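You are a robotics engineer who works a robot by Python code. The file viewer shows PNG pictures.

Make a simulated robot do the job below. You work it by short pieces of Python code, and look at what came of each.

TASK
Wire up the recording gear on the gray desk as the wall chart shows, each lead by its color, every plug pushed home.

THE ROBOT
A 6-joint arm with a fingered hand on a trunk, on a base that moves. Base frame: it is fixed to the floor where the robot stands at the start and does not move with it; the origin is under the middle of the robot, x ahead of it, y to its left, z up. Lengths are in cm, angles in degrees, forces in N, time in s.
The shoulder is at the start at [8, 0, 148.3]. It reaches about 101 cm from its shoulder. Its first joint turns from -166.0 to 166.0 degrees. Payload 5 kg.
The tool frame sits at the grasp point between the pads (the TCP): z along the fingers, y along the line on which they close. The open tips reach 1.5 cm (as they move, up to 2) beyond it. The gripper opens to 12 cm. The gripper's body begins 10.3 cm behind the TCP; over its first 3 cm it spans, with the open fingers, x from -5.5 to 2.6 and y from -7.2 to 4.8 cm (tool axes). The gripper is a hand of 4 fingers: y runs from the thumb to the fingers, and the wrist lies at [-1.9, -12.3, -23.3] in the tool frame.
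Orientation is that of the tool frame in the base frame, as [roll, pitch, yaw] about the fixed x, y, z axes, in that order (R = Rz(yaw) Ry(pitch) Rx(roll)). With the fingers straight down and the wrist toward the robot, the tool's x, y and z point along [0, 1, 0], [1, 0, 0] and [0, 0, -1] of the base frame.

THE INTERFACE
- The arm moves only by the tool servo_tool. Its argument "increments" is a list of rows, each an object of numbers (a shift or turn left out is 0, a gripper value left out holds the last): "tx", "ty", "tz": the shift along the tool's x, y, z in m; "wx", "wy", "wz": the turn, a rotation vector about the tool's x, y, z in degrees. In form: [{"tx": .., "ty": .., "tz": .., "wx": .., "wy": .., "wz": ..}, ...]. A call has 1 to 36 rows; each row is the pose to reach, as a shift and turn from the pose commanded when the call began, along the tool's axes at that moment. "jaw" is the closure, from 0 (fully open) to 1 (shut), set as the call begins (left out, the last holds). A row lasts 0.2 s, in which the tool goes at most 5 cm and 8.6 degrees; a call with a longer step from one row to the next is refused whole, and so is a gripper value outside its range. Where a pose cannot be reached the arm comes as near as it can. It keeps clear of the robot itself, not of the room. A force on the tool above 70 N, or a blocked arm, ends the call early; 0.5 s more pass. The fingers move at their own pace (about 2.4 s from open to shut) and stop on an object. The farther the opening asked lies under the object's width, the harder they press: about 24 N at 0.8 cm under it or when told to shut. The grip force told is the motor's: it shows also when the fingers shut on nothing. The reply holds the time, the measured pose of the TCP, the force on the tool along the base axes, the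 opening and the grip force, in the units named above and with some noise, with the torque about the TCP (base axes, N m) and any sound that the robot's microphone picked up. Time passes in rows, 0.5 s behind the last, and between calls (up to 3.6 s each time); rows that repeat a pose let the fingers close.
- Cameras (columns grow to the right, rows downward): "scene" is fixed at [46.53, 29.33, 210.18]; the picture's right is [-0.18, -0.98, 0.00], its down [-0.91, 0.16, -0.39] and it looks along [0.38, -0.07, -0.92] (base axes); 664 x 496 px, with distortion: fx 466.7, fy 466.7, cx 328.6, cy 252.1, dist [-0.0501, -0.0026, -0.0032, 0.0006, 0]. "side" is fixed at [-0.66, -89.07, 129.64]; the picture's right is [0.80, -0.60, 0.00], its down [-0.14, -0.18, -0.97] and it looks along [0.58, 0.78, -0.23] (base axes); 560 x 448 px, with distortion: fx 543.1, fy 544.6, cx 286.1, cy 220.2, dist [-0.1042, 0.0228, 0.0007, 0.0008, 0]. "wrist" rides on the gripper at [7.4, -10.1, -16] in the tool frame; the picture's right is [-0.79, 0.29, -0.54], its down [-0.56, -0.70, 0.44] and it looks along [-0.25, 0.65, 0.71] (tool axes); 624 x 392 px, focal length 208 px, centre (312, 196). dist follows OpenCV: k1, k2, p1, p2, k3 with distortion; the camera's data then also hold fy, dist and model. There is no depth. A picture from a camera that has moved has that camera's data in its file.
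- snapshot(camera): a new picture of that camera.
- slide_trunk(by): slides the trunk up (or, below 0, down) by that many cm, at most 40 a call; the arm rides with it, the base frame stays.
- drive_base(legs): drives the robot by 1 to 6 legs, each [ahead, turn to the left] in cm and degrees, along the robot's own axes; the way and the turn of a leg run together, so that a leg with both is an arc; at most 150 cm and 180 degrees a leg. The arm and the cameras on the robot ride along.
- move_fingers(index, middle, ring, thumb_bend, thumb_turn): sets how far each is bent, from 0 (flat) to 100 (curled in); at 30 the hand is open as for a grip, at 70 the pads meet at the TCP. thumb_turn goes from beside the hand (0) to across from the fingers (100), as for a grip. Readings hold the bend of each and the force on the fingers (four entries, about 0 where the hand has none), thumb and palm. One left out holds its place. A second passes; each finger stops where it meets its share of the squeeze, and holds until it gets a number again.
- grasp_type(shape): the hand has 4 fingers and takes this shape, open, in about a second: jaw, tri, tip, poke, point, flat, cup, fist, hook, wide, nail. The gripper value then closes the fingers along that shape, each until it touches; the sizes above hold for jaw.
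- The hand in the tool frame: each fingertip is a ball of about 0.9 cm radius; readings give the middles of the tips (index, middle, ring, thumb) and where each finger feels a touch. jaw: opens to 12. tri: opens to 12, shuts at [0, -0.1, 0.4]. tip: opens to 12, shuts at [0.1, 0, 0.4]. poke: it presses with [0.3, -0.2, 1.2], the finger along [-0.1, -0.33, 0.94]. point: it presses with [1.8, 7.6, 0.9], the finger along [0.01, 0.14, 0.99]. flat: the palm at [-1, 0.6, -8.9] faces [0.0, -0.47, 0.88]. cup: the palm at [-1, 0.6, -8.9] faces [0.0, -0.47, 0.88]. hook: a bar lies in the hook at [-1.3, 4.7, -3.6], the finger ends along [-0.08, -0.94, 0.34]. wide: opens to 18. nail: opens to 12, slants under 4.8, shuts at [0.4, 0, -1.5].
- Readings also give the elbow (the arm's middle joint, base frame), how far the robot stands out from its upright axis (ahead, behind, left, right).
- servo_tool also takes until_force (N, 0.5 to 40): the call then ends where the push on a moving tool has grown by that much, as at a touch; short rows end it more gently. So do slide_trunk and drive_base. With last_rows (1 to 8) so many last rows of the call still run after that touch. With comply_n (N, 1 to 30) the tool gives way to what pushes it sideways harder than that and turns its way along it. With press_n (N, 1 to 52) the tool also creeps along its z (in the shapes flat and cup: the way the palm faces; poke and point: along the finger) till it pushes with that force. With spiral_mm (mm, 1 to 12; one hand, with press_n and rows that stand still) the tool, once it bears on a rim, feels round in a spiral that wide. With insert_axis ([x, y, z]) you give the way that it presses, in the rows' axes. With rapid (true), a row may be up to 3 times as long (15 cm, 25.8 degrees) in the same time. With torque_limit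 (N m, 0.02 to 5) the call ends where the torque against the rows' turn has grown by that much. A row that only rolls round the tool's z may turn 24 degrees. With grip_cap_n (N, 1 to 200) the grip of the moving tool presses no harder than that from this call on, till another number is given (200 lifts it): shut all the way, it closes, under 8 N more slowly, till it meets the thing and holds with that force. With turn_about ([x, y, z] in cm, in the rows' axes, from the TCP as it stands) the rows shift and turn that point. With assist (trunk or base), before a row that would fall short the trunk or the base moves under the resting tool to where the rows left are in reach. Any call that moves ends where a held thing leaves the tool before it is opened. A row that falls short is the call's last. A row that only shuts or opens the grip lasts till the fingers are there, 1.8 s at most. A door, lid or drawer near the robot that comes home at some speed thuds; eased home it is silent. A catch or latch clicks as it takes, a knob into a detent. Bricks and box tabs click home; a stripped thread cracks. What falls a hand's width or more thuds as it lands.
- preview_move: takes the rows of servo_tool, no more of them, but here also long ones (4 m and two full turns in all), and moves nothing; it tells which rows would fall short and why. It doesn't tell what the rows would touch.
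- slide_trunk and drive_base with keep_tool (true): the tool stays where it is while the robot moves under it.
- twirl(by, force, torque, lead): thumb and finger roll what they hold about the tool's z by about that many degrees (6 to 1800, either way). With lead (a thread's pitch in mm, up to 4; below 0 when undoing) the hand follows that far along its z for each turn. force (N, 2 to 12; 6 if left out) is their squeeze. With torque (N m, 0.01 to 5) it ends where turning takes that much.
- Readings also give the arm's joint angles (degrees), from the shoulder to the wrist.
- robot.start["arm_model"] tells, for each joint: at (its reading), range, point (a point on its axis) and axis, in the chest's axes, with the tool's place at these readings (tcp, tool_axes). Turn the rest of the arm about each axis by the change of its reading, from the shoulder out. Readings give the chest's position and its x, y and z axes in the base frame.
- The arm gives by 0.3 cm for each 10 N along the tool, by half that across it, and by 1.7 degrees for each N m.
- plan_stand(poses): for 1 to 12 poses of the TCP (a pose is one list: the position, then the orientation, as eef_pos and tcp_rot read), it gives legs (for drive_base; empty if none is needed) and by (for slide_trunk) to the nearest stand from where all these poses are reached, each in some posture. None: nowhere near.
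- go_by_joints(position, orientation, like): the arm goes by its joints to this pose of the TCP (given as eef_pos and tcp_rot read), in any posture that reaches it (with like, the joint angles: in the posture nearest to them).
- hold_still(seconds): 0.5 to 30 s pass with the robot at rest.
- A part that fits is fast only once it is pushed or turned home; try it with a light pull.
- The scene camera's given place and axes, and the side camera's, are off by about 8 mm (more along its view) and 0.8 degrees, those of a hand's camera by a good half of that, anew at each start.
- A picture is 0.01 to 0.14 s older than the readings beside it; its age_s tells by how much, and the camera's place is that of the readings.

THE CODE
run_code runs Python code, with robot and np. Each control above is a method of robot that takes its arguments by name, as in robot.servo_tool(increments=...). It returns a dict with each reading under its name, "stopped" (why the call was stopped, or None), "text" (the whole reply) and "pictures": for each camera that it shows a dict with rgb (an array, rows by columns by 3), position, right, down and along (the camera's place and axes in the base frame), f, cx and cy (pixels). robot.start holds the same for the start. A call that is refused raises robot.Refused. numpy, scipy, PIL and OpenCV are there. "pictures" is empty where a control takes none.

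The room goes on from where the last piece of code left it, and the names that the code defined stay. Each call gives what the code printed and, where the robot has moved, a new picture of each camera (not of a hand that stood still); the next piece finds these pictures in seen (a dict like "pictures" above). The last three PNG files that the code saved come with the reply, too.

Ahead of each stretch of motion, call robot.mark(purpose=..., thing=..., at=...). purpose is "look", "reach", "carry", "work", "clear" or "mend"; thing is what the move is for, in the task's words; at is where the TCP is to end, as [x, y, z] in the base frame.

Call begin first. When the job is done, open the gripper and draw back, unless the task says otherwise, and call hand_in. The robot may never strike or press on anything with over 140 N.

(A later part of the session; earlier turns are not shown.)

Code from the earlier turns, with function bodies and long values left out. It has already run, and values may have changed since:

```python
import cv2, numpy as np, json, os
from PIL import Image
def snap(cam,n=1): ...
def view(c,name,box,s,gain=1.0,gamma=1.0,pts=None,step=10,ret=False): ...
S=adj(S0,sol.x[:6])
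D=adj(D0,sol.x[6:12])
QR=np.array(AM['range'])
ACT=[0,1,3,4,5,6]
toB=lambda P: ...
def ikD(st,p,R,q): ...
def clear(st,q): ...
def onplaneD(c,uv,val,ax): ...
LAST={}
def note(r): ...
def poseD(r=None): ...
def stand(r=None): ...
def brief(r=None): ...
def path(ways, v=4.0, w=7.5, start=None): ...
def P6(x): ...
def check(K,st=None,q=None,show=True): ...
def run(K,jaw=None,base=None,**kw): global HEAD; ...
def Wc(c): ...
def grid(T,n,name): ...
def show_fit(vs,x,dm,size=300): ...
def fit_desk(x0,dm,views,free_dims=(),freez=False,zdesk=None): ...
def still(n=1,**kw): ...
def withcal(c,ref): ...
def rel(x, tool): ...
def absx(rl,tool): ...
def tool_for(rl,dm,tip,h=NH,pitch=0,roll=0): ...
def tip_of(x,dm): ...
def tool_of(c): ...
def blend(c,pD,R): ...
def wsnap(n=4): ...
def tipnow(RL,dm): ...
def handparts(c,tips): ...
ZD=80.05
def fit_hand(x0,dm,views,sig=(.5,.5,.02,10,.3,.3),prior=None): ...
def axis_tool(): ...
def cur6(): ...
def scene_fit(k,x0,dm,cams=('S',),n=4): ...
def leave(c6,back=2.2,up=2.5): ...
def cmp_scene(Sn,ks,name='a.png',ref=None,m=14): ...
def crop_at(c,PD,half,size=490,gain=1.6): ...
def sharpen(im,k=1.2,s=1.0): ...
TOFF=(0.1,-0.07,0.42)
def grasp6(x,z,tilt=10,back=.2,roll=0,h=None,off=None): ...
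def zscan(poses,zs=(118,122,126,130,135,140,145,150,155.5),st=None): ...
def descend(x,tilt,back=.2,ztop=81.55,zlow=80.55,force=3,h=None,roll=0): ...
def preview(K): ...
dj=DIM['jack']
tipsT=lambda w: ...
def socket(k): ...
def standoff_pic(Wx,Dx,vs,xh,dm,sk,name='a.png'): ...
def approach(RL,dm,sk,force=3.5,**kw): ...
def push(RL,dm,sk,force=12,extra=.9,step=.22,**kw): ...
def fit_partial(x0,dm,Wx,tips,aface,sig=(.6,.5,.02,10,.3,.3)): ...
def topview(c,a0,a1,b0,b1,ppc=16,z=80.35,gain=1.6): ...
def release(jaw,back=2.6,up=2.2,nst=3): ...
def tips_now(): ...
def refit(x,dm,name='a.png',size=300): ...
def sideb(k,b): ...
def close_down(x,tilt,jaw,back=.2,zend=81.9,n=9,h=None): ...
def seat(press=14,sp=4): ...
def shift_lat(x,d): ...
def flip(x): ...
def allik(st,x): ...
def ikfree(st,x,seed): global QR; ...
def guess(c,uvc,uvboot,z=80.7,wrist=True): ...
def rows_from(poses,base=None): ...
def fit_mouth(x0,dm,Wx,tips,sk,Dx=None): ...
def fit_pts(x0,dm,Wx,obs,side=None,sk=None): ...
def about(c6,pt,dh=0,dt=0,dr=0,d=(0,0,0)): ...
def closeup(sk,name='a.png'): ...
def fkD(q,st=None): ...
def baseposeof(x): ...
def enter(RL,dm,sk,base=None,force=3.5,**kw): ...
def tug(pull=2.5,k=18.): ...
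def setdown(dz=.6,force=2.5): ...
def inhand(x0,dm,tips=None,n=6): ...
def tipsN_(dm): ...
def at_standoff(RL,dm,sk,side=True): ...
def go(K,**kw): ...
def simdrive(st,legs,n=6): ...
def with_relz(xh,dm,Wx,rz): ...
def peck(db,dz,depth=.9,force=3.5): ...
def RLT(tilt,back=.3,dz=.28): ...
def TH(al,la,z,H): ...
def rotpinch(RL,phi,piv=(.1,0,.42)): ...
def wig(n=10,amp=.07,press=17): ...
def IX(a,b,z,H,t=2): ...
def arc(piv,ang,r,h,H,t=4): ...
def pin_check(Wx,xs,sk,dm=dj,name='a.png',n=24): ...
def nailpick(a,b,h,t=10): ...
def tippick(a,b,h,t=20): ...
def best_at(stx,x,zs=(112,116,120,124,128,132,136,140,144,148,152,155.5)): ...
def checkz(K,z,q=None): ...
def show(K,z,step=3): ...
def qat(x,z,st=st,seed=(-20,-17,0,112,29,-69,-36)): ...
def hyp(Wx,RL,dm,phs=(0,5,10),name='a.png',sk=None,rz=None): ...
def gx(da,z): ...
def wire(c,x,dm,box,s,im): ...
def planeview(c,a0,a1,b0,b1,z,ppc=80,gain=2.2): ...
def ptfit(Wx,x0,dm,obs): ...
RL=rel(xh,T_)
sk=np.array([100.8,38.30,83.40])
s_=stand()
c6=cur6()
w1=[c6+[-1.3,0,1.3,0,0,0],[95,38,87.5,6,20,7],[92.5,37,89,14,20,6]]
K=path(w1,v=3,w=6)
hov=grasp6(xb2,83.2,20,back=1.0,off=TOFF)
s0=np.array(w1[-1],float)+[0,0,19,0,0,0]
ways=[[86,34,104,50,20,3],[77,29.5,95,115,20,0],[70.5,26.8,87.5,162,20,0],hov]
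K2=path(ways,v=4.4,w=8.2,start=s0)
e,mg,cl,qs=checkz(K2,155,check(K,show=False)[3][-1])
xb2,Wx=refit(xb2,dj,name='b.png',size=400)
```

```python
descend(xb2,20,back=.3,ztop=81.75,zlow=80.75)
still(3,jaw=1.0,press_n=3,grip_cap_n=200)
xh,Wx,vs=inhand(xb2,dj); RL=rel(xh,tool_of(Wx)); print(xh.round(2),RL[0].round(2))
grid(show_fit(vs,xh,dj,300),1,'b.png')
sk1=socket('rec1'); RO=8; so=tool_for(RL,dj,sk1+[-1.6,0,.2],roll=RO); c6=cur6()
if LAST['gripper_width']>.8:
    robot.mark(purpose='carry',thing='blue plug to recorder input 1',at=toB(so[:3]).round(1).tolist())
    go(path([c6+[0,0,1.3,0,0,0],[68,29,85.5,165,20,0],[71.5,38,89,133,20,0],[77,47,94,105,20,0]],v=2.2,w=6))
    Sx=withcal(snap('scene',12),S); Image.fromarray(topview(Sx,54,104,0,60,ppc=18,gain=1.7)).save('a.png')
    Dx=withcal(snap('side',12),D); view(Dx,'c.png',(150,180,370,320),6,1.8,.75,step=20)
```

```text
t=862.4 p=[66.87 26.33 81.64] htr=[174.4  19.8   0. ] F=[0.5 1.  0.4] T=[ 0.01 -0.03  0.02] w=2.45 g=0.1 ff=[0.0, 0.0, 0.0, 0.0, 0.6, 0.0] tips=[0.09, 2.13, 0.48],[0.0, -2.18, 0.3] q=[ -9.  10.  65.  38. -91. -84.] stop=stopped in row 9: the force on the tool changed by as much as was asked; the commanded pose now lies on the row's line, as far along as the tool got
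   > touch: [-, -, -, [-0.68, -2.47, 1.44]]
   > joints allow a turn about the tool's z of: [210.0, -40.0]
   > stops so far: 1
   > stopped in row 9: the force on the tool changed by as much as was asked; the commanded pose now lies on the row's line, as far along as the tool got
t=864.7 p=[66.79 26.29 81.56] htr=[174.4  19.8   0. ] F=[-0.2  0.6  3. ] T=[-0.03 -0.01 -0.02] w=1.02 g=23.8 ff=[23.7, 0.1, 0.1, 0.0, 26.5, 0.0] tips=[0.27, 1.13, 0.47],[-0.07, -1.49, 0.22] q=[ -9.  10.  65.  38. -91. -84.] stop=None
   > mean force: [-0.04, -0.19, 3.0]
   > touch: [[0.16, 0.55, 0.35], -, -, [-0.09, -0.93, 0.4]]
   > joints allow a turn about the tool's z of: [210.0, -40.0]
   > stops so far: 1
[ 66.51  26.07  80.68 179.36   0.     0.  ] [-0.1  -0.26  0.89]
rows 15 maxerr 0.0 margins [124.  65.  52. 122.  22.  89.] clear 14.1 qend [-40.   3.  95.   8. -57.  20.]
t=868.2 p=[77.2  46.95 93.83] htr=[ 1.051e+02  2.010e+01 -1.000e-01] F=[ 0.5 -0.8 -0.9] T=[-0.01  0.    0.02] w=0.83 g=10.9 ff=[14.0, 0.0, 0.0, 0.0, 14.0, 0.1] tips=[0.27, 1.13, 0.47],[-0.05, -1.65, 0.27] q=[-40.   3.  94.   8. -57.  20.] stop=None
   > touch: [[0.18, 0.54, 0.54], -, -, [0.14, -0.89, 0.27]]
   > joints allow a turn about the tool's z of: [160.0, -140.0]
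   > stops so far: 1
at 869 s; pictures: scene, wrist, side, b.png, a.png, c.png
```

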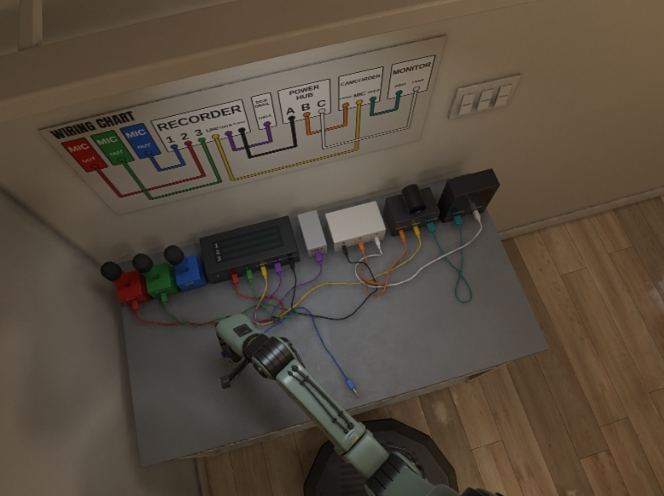

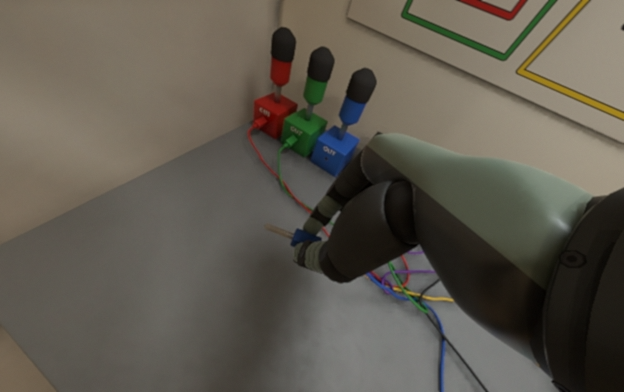

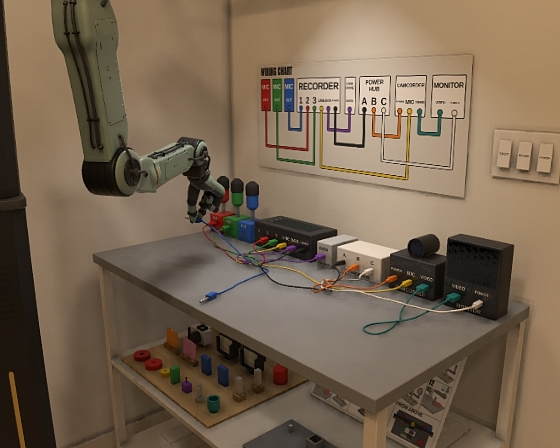

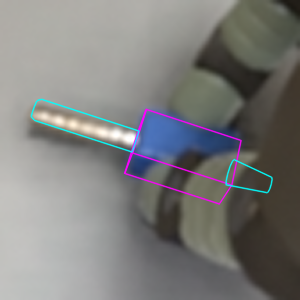

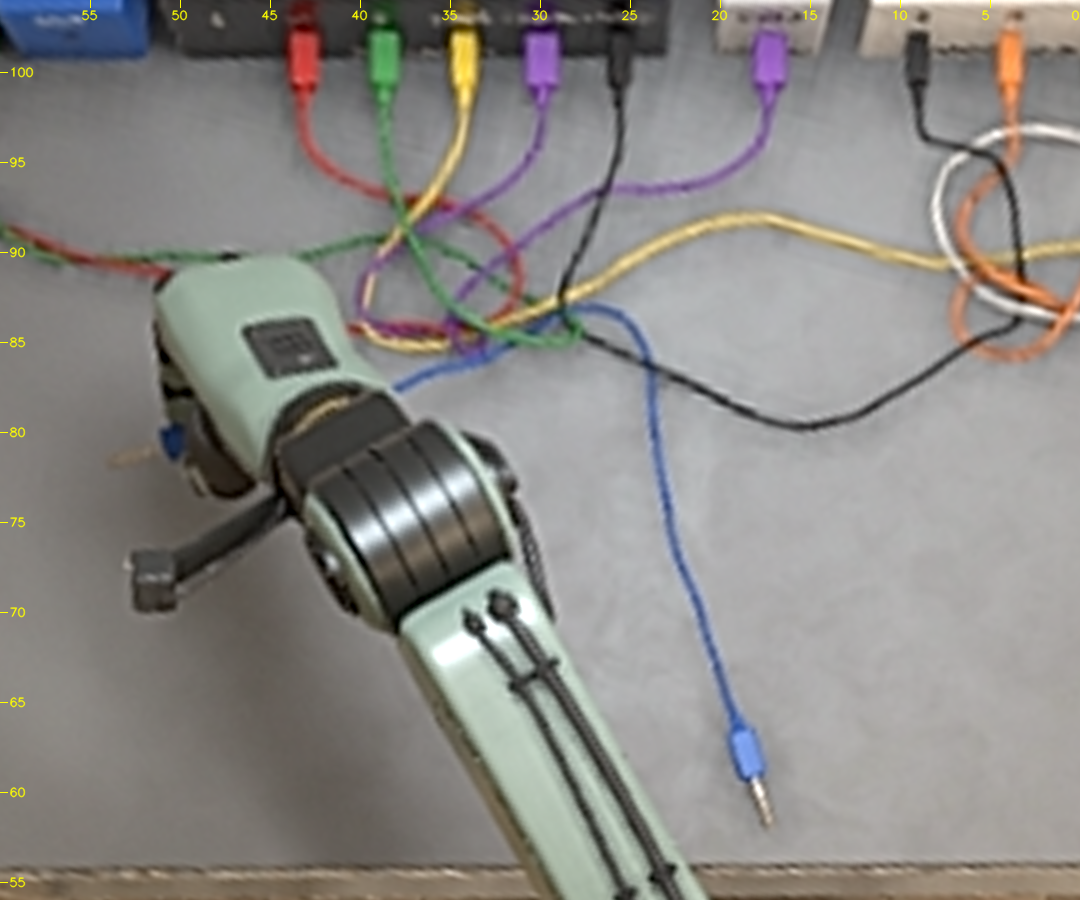

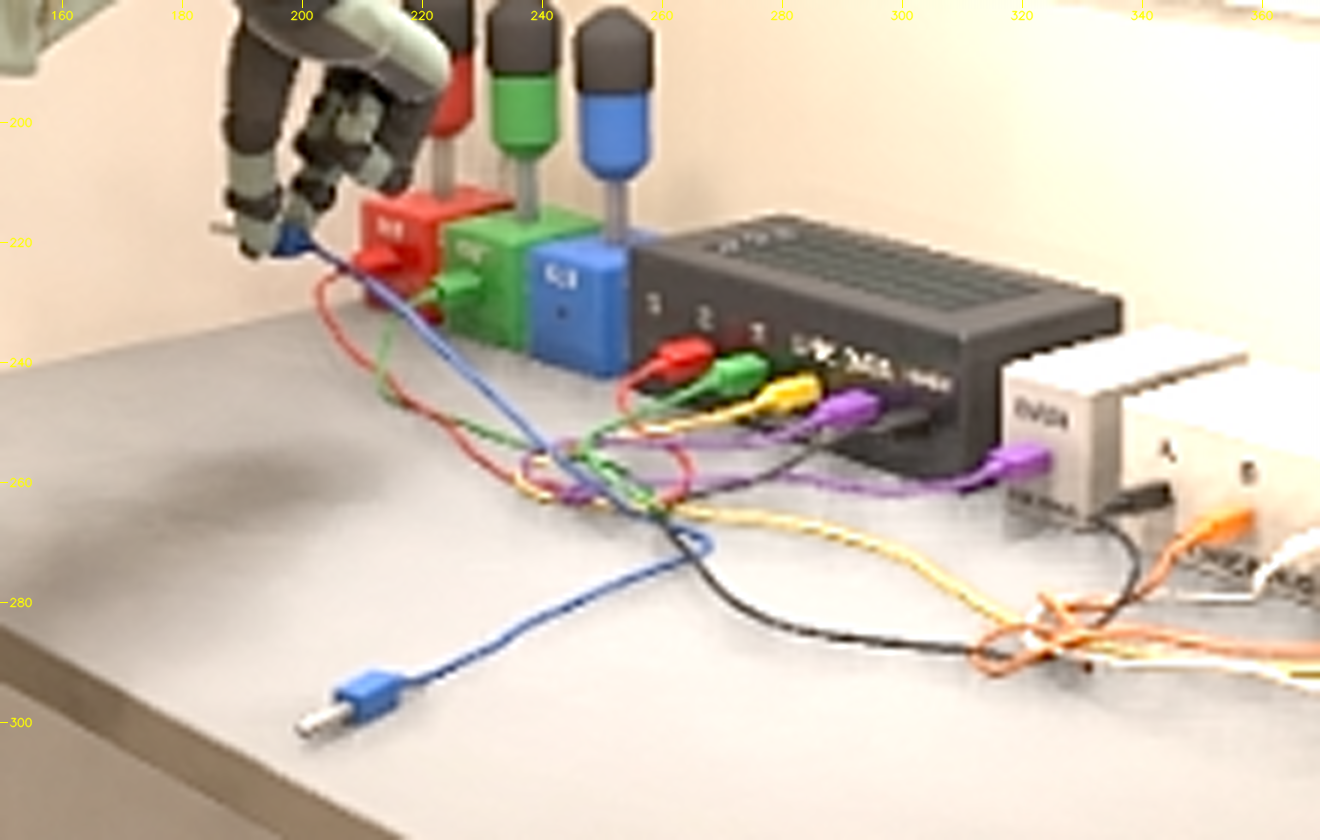

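```python
go(path([[73.5,53,92.5,110,20,0],[70.5,59,91,114,20,0]],v=1.8,w=5))
Sx=withcal(snap('scene',12),S); Image.fromarray(topview(Sx,54,104,0,66,ppc=16,gain=1.7)).save('a.png')
Dx=withcal(snap('side',12),D); view(Dx,'c.png',(120,180,340,320),6,1.8,.75,step=20)
```

```text
rows 10 maxerr 0.0 margins [108.  69.  53. 156.  59. 145.] clear 22.5 qend [-56.   8.  84.   3. -50.  27.]
t=871.2 p=[70.45 59.09 91.16] htr=[1.139e+02 1.950e+01 1.000e-01] F=[-0.3  0.  -0.9] T=[ 0.    0.02 -0.01] w=0.89 g=11.1 ff=[9.9, 0.0, 0.0, 0.0, 9.8, 0.1] tips=[0.27, 1.13, 0.47],[-0.05, -1.65, 0.27] q=[-56.   8.  84.   2. -51.  28.] stop=None
   > touch: [[0.25, 0.59, 0.5], -, -, [0.09, -0.93, 0.4]]
   > joints allow a turn about the tool's z of: [120.0, -110.0]
   > stops so far: 1
at 871 s; pictures: scene, wrist, side, a.png, c.png
```

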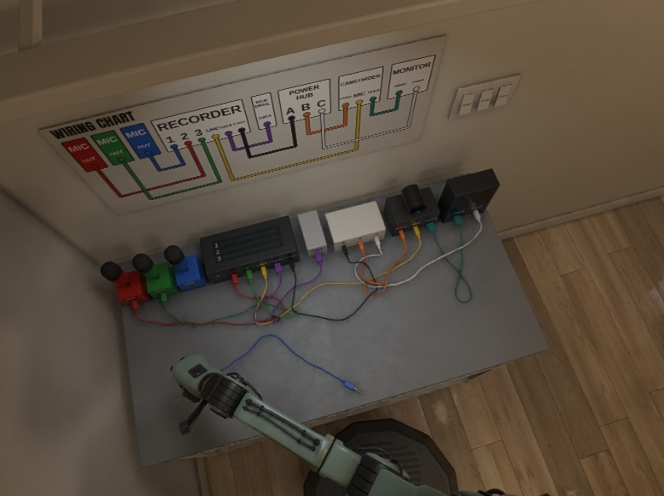

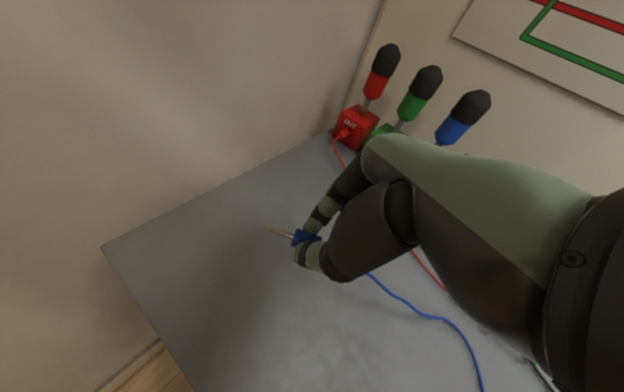

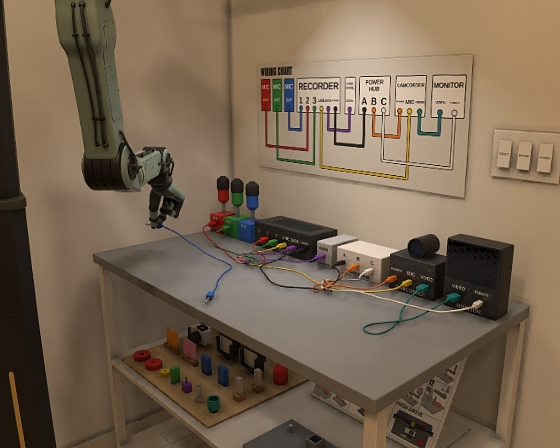

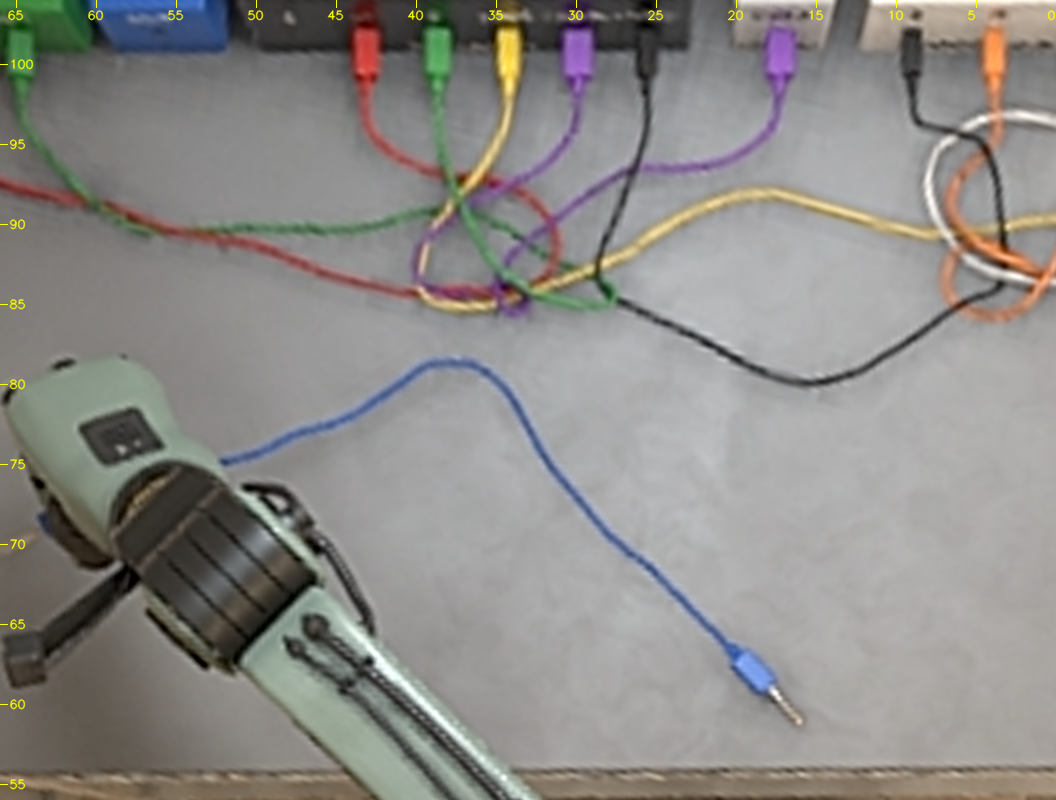

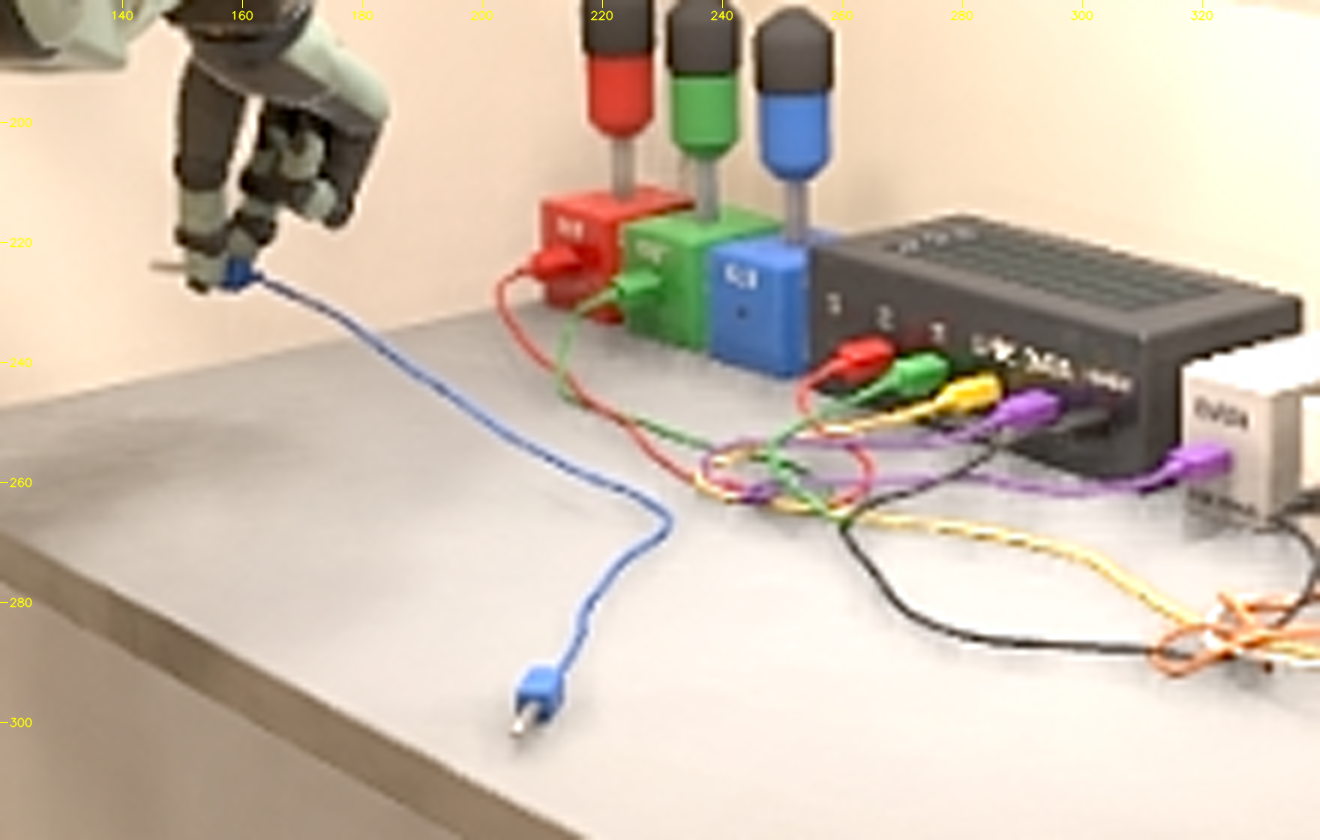

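```python
xh,Wx,vs=inhand(absx(RL,poseD()),dj); print(rel(xh,tool_of(Wx))[0].round(2),xh.round(1),cur6().round(1))
grid(show_fit(vs,xh,dj,400),1,'b.png')
RL=rel(xh,tool_of(Wx)); RO=8; ZT=127.5; dz=stand()[3]-ZT
so=tool_for(RL,dj,sk1+[-1.6,0,.2],roll=RO); fin=tool_for(RL,dj,sk1+[3.7,0,0],roll=RO); print(so.round(2))
ways=[[77,55,99,88,20,1],[86.5,49.5,109,44,20,5],[92.8,47,86.3+dz,12,20,RO]]
KA=path(ways,v=3.6,w=7); e,mg,cl,qs=check(KA); print(qs[:,5].min(),qs[:,1].min())
s0=np.array(ways[-1],float)-[0,0,dz,0,0,0]; KB=np.vstack([s0,path([so],v=1.6,w=4,start=s0),fin]); s_=stand()
e2,mg,cl2,q2=check(KB,(s_[0],s_[1],s_[2],ZT),qs[-1]); print(q2[:,ACT].round(0),[round(clear((s_[0],s_[1],s_[2],ZT),q),1) for q in q2])
for a,b,h in ((62.2,18.8,220),(65,21.5,222),(68,24,224)):
    q,e=ikD((s_[0],s_[1],s_[2],155.5),*P6(tippick(a,b,h)),[-9,15,0,60,40,-100,-110]); print(a,b,h,e.round(2),q[ACT].round())
```

```text
[-0.03 -0.33  0.82] [ 6.990e+01  5.920e+01  9.030e+01  1.162e+02 -3.000e-01  1.000e-01] [7.050e+01 5.910e+01 9.120e+01 1.139e+02 1.950e+01 1.000e-01]
[94.64 46.77 84.26 -2.08 19.74  7.92]
rows 16 maxerr 0.0 margins [108.  74.  51. 128.   7.  60.] clear 22.8 qend [ -50.   41.   71.  -36. -108.  112.]
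-107.59770202959723 7.554691546106934
rows 7 maxerr 0.0 margins [114.  63.  26. 128.   7.  37.] clear 1.3 qend [-46.  61.  28. -34. -94. 135.]
[[ -50.   41.   71.  -36. -108.  112.]
 [ -49.   42.   69.  -36. -108.  114.]
 [ -49.   44.   65.  -36. -108.  119.]
 [ -49.   46.   61.  -36. -107.  123.]
 [ -49.   48.   56.  -35. -107.  127.]
 [ -49.   49.   53.  -35. -107.  130.]
 [ -46.   61.   28.  -34.  -94.  135.]] [np.float64(9.4), np.float64(8.9), np.float64(7.8), np.float64(6.7), np.float64(5.7), np.float64(5.1), np.float64(1.3)]
62.2 18.8 220 0.0 [ -12.   15.   57.   19. -109. -121.]
65 21.5 222 0.0 [ -16.   21.   48.   20. -105. -121.]
68 24 224 0.0 [ -19.   30.   33.   20.  -99. -122.]
at 871 s; pictures: b.png
```

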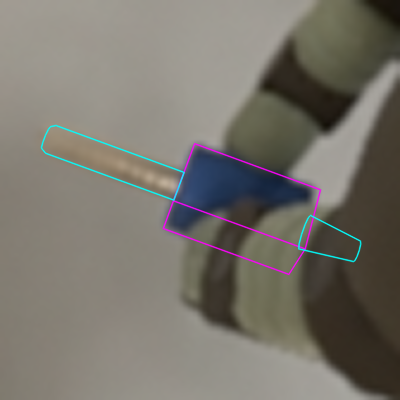

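```python
ZT=126.3; dz=stand()[3]-ZT
ways=[[77,55,99,88,20,1],[86.5,49.5,109.5,44,20,5],[92.8,47,86.6+dz,12,20,RO]]
r=go(path(ways,v=3.6,w=7))
if r and not r['stopped']:
    brief(note(robot.slide_trunk(by=-(cur6()[2]-86.6)))); print(stand())
    xh,Wx,vs=inhand(absx(RL,poseD()),dj); print(rel(xh,tool_of(Wx))[0].round(2),xh.round(1),cur6().round(1)); RL=rel(xh,tool_of(Wx))
    so=tool_for(RL,dj,sk1+[-1.6,0,.2],roll=RO)
    go(path([so],v=1.4,w=4))
    Wx=wsnap(10); xs_=hyp(Wx,RL,dj,(-4,0,4),sk=sk1)
    Image.fromarray(planeview(Wc(Wx),92,102,37,51,83.35,ppc=70,gain=1.8)).save('b.png')
    pin_check(Wx,xs_,sk1,dj,name='c.png')
```

```text
rows 16 maxerr 0.0 margins [108.  74.  51. 127.   6.  61.] clear 22.8 qend [ -50.   42.   73.  -37. -109.  111.]
t=875.1 p=[ 92.83  46.76 115.04] htr=[11.8 19.8  8.3] F=[ 1.2  0.2 -0.5] T=[ 0.05 -0.06  0.05] w=0.79 g=10.5 ff=[9.9, 0.0, 0.1, 0.0, 9.8, 0.0] tips=[0.27, 1.13, 0.47],[0.07, -1.64, 0.32] q=[ -49.   42.   73.  -36. -109.  111.] stop=None
   > touch: [[0.2, 0.63, 0.48], -, -, [0.04, -0.91, 0.42]]
   > joints allow a turn about the tool's z of: [20.0, -260.0]
   > stops so far: 1
t=879.2 p=[92.91 46.85 86.68] htr=[11.9 19.8  8.4] F=[-0.1 -0.5  0. ] T=[-0.03  0.   -0.02] w=0.98 g=11.3 ff=[10.2, 0.1, 0.1, 0.0, 10.2, 0.0] tips=[0.27, 1.13, 0.47],[0.03, -1.6, 0.28] q=[ -49.   42.   73.  -36. -109.  111.] stop=None
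   > touch: [[0.25, 0.51, 0.46], -, -, [-0.01, -0.92, 0.33]]
   > stops so far: 1
(np.float64(24.932716199418604), np.float64(15.793358190050949), np.float64(-10.268358620147607), np.float64(126.46))
[-0.04 -0.33  0.85] [93.  47.3 86.  12.7  0.1  8.5] [92.9 46.8 86.7 11.9 19.8  8.4]
rows 5 maxerr 0.0 margins [115.  76.  54. 128.   6.  45.] clear 5.4 qend [ -49.   48.   56.  -36. -108.  127.]
t=880.7 p=[94.49 46.66 84.24] htr=[-0.2 20.2  7.6] F=[-1.2  0.  -0.1] T=[ 0.01 -0.01  0.04] w=0.98 g=10.5 ff=[10.2, 0.1, 0.0, 0.1, 10.4, 0.0] tips=[0.27, 1.13, 0.47],[0.03, -1.6, 0.28] q=[ -49.   48.   57.  -36. -108.  127.] stop=None
   > touch: [[0.2, 0.64, 0.49], -, -, [-0.03, -0.88, 0.4]]
   > joints allow a turn about the tool's z of: [40.0, -290.0]
   > stops so far: 1
-4 [94.75 46.99 83.46 -2.34 -3.61  7.78] tip-sk [-1.76 -0.39 -0.14] 785
0 [94.79 46.99 83.46 -0.33  0.41  7.79] tip-sk [-1.71 -0.24  0.16] 789
4 [94.82 46.99 83.46  0.71  4.37  7.75] tip-sk [-1.69 -0.16  0.45] 799
socket px [248.92 221.07]
side px [258.31 236.39] [array([254.9, 238. ]), array([254.8, 237. ]), array([254.6, 236.1])]
at 881 s; pictures: scene, wrist, side, a.png, b.png, c.png
```

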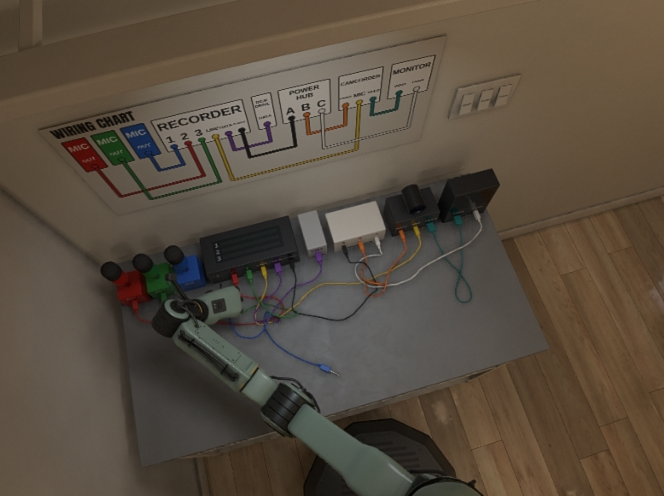

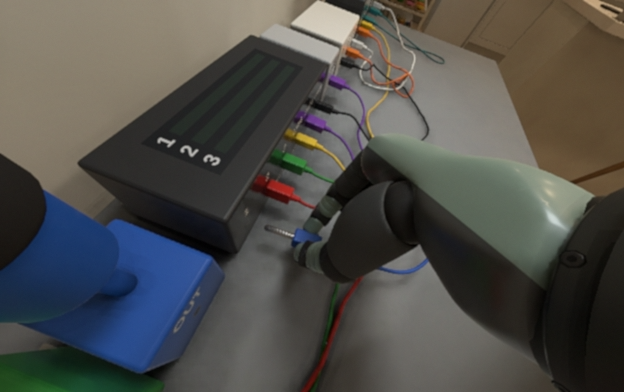

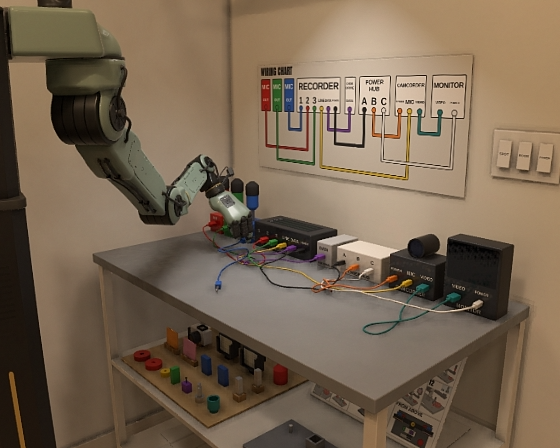

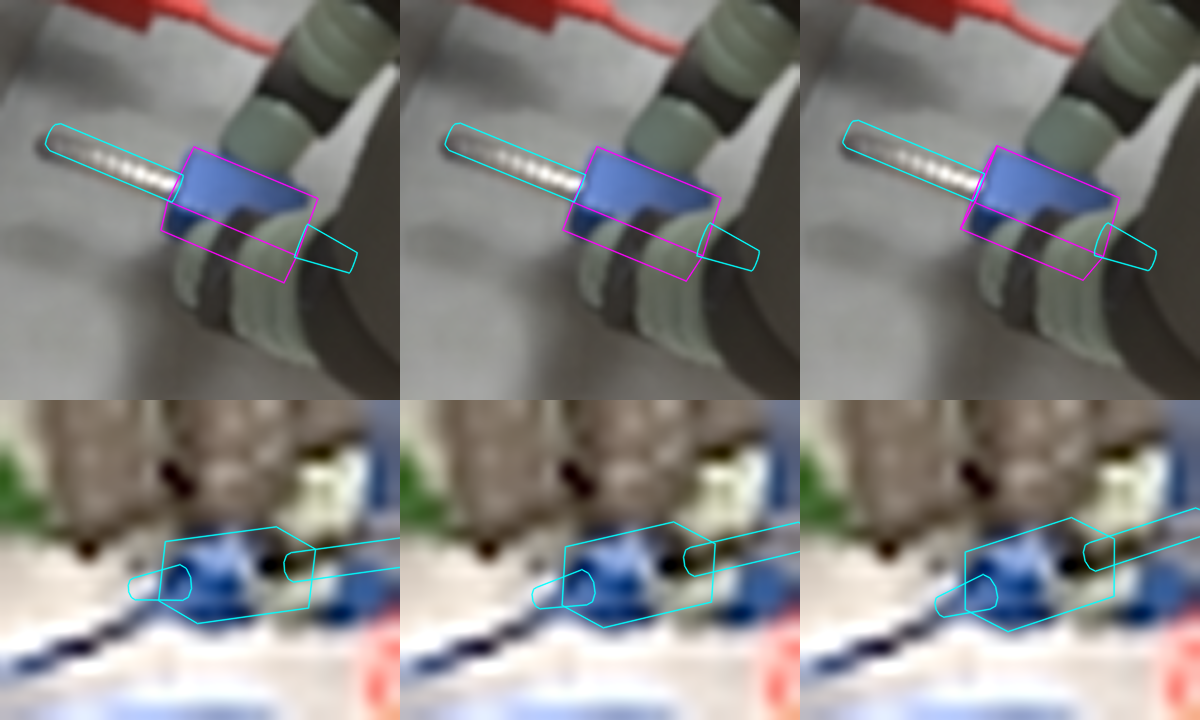

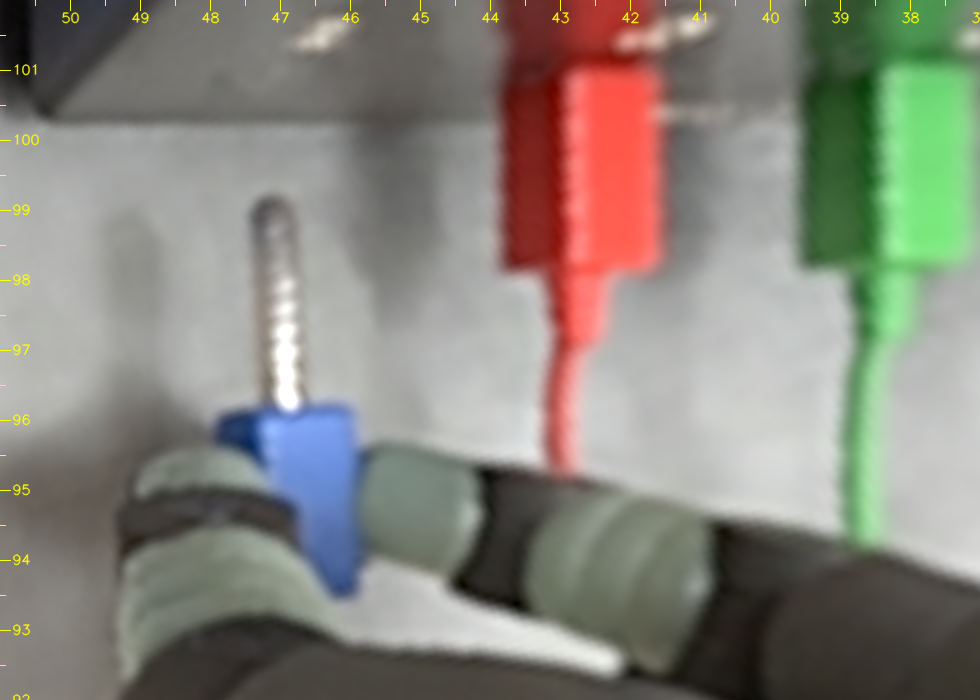

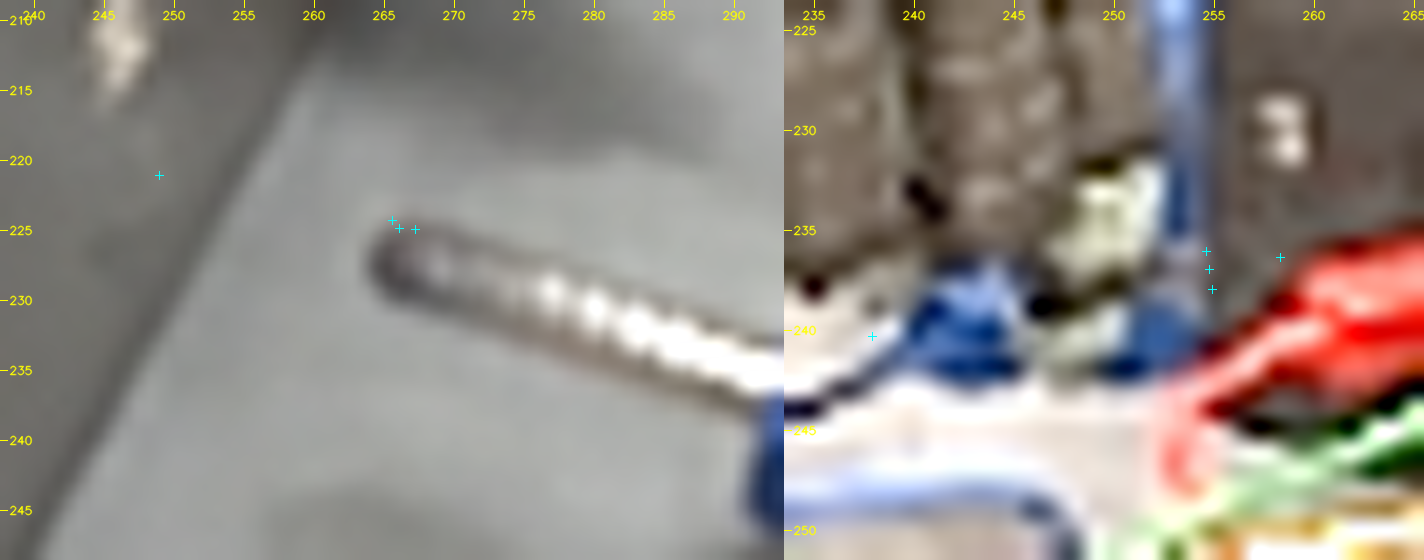

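```python
T_=tool_of(Wx); xh=np.array([0,0,0,4.5,1.0,7.8]); xh[:3]=np.array([99.15,47.13,83.38])-tip_of(xh,dj); print(xh.round(2))
RL=rel(xh,T_); print(RL[0].round(2)); sk=np.array([100.78,47.19,83.40])
robot.mark(purpose='work',thing='blue plug into recorder input 1',at=toB(tool_for(RL,dj,sk+[2.9,0,0],roll=RO)[:3]).round(1).tolist())
enter(RL,dj,sk,base=T_,roll=RO)
Wx=wsnap(10); T_=tool_of(Wx); print((tip_of(absx(RL,T_),dj)-sk).round(2))
Image.fromarray(planeview(Wc(Wx),92,102,37,51,83.35,ppc=70,gain=1.8)).save('b.png')
```

```text
[94.88 46.79 83.31  4.5   1.    7.8 ]
[ 0.01 -0.09  1.  ]
rows 22 maxerr 0.0 margins [115.  62.  27. 128.   7.  36.] clear 1.6 qend [-47.  62.  29. -33. -98. 136.]
t=884.4 p=[97.25 47.07 84.28] htr=[-4.5 18.9  8. ] F=[ 1.6 -1.1 -1. ] T=[-0.02 -0.03 -0.01] w=1.06 g=14.4 ff=[13.8, 0.0, 0.1, 0.0, 13.1, 0.1] tips=[0.27, 1.13, 0.47],[0.16, -1.64, 0.25] q=[ -48.   57.   39.  -34. -103.  134.] stop=stopped in row 16: the force on the tool changed by as much as was asked; the commanded pose now lies on the row's line, as far along as the tool got
   > touch: [[0.23, 0.66, 0.57], -, -, [0.14, -0.92, 0.33]]
   > joints allow a turn about the tool's z of: [10.0, -250.0]
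   > stops so far: 1
   > stopped in row 16: the force on the tool changed by as much as was asked; the commanded pose now lies on the row's line, as far along as the tool got
tip-sk [ 1.09  0.09 -0.06]
[ 1.14  0.04 -0.09]
at 885 s; pictures: scene, wrist, side, b.png
```

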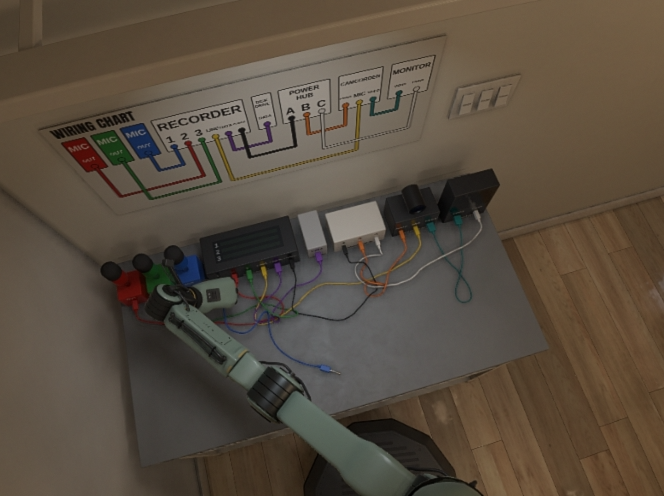

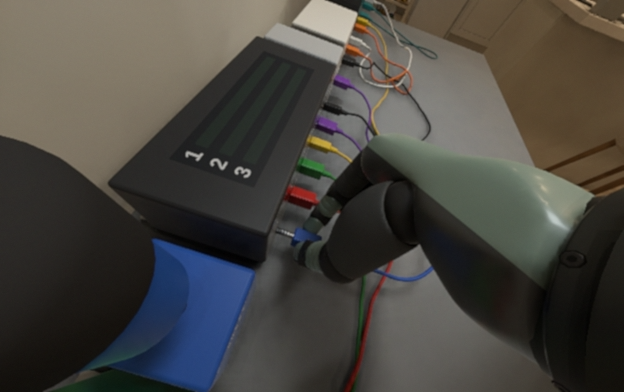

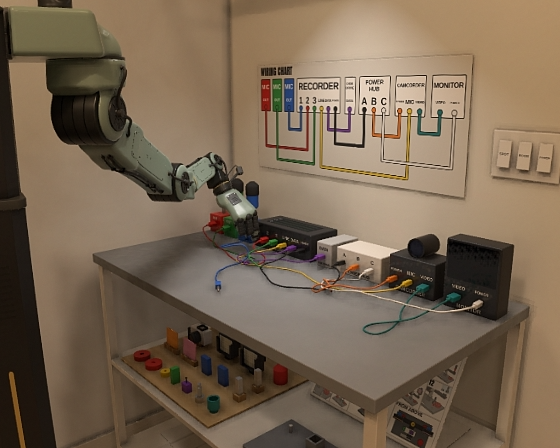

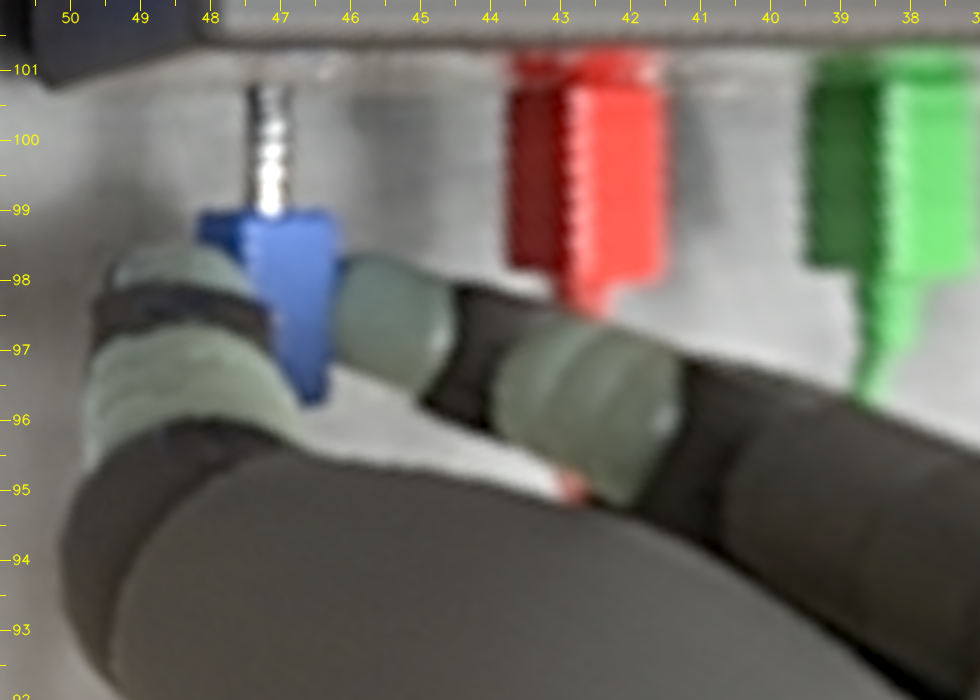

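```python
c6=cur6(); p,R=poseD(); pv=np.array([.15,-.15,.45]); P0=p+R@pv; K=[]
for d in np.arange(.25,1.55,.25):
    x=c6.copy(); x[4]+=3*min(1,d/1.2); x[3]+=1*min(1,d/1.2); x[:3]=P0+[d,0,0]-P6(x)[1]@pv; K.append(x)
K=np.array(K); check(np.vstack([K,K[-1]+[1.4,0,0,0,0,0]]))
run(K,until_force=9); print((tipnow(RL,dj)-sk).round(2))
r=wig(12,.07,18); print((tipnow(RL,dj)-sk).round(2))
Wx=wsnap(10); Image.fromarray(planeview(Wc(Wx),92,102,37,51,83.35,ppc=70,gain=1.8)).save('b.png')
```

```text
rows 7 maxerr 0.0 margins [116.  63.  28. 129.  12.  35.] clear 1.6 qend [-47.  61.  30. -35. -96. 137.]
t=886.4 p=[98.34 47.07 84.22] htr=[-3.6 21.3  7.8] F=[-1.3 -0.2 -0.3] T=[-0.01  0.04 -0.04] w=0.89 g=24.3 ff=[22.5, 0.1, 0.0, 0.1, 21.4, 0.1] tips=[0.25, 1.33, 0.5],[-0.05, -1.51, 0.31] q=[ -48.   57.   39.  -35. -101.  134.] stop=stopped in row 6: the force on the tool changed by as much as was asked; the commanded pose now lies on the row's line, as far along as the tool got
   > touch: [[0.22, 0.71, 0.56], -, -, [0.09, -0.81, 0.25]]
   > joints allow a turn about the tool's z of: [10.0, -250.0]
   > stops so far: 1
   > stopped in row 6: the force on the tool changed by as much as was asked; the commanded pose now lies on the row's line, as far along as the tool got
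[2.21 0.14 0.07]
t=888.9 p=[99.37 47.03 84.27] htr=[-3.9 21.3  7.6] F=[-16.9  -3.3  -0.8] T=[-0.01  0.08 -0.08] w=0.96 g=24.1 ff=[23.2, 0.1, 0.1, 0.0, 20.5, 0.1] tips=[0.28, 1.27, 0.51],[-0.04, -1.4, 0.23] q=[-47.  61.  30. -35. -97. 137.] stop=None
   > touch: [[0.26, 0.81, 0.59], -, -, [-0.03, -0.73, 0.28]]
   > joints allow a turn about the tool's z of: [0.0, -240.0]
   > heard: snap
   > stops so far: 1
[3.24 0.06 0.11]
at 889 s; pictures: scene, wrist, side, b.png
```

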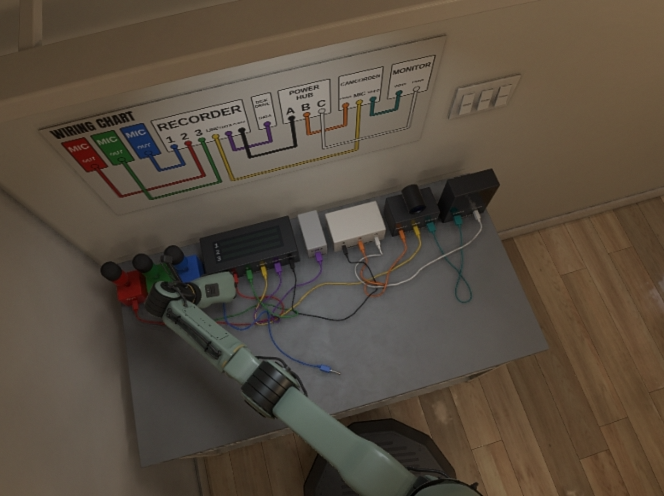

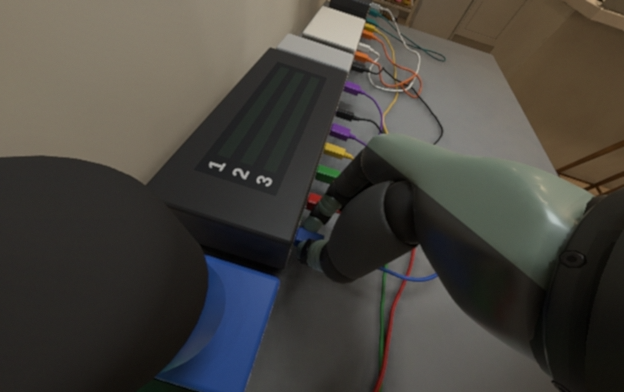

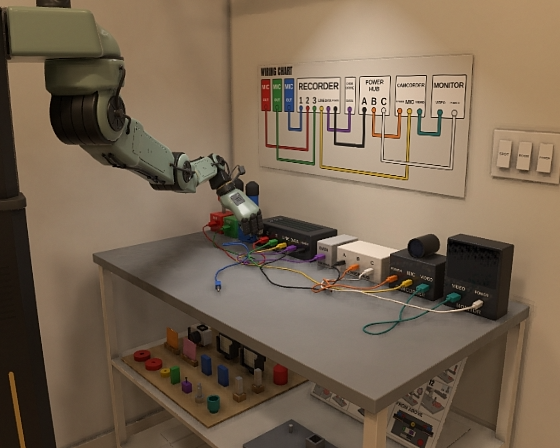

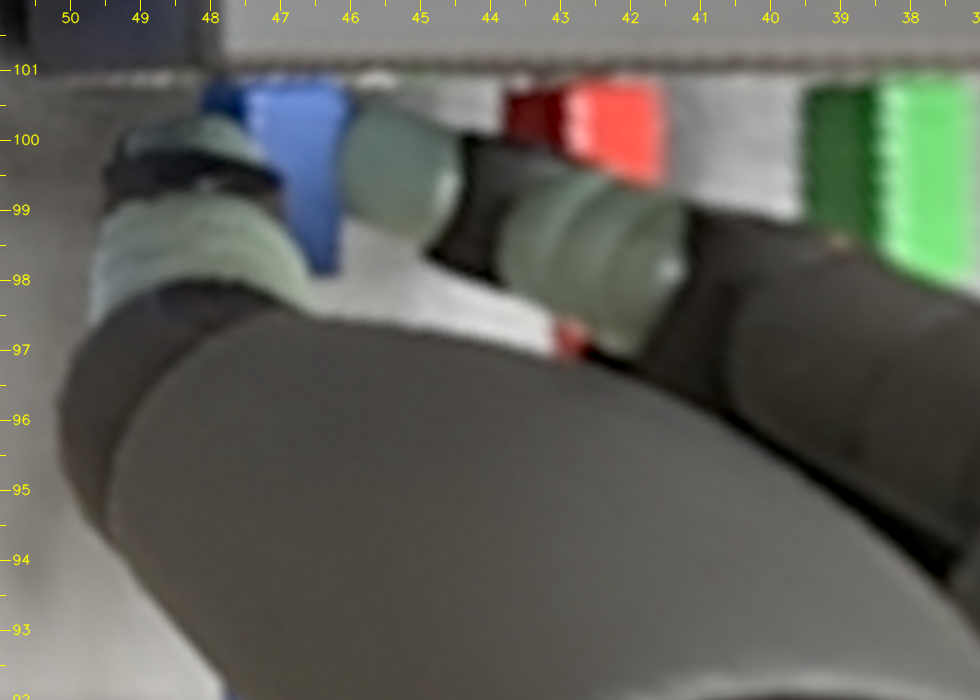

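```python
robot.mark(purpose='work',thing='blue plug in recorder input 1: light pull',at=toB(cur6()[:3]-[1,0,0]).round(1).tolist())
c6=cur6(); run(np.array([c6+[-1.1*f,.12*f,0,0,0,0] for f in (.4,.8,1,1)])); print((tipnow(RL,dj)-sk).round(2))
Sx=withcal(snap('scene',24),S)
Image.fromarray(topview(Sx,56,104,8,68,ppc=18,gain=1.7)).save('b.png')
p=np.ravel(onplaneD(Sx,np.array([[325.5,368.5]]),80.7,2)); q=np.ravel(onplaneD(Sx,np.array([[339,373.5]]),80.7,2)); d=q-p
xb1,_,v1=fit_desk(np.r_[p[:2],80.68,np.degrees(np.arctan2(d[1],d[0]))%360,0,0],dj,[(Sx,None)],zdesk=ZD); xb1[3]%=360; print(xb1.round(2))
grid(show_fit(v1,xb1,dj,300),1,'a.png'); s_=stand()
for z in (148,150,152,154,155.5):
    for tl in (14,20):
        q,e=ikD((s_[0],s_[1],s_[2],z),*P6(tippick(xb1[0],xb1[1],xb1[3],tl)),[-9,15,0,60,40,-100,-110]); print(z,tl,e.round(2),q[ACT].round(),round(clear((s_[0],s_[1],s_[2],z),q),1))
```

```text
t=890.1 p=[99.18 47.09 84.38] htr=[-3.6 21.8  7.7] F=[ 2.  -2.1 -1.7] T=[-0.02  0.02  0.01] w=0.95 g=24.1 ff=[22.4, 0.1, 0.0, 0.0, 20.8, 0.0] tips=[0.28, 1.27, 0.51],[0.06, -1.54, 0.32] q=[-48.  58.  35. -35. -99. 136.] stop=None
   > touch: [[0.4, 0.73, 0.48], -, -, [0.14, -0.79, 0.32]]
   > joints allow a turn about the tool's z of: [10.0, -240.0]
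   > stops so far: 1
[3.06 0.15 0.27]
[ 68.    24.04  80.68 237.8    0.     0.  ]
148 14 2.55 [ -22.   19.   65.   18. -115. -128.] 13.6
148 20 2.58 [ -23.   23.   58.   16. -115. -125.] 12.8
150 14 0.37 [ -22.   20.   60.   18. -115. -129.] 13.8
150 20 0.18 [ -23.   24.   53.   15. -115. -126.] 13.0
152 14 0.0 [ -22.   22.   55.   17. -112. -130.] 13.8
152 20 0.0 [ -23.   26.   46.   15. -111. -127.] 13.0
154 14 0.0 [ -22.   23.   48.   17. -107. -132.] 13.8
154 20 0.0 [ -23.   28.   38.   14. -105. -129.] 13.0
155.5 14 0.0 [ -22.   25.   43.   16. -103. -133.] 13.8
155.5 20 0.0 [ -23.   31.   29.   14. -100. -130.] 13.0
at 890 s; pictures: scene, wrist, side, b.png, a.png
```

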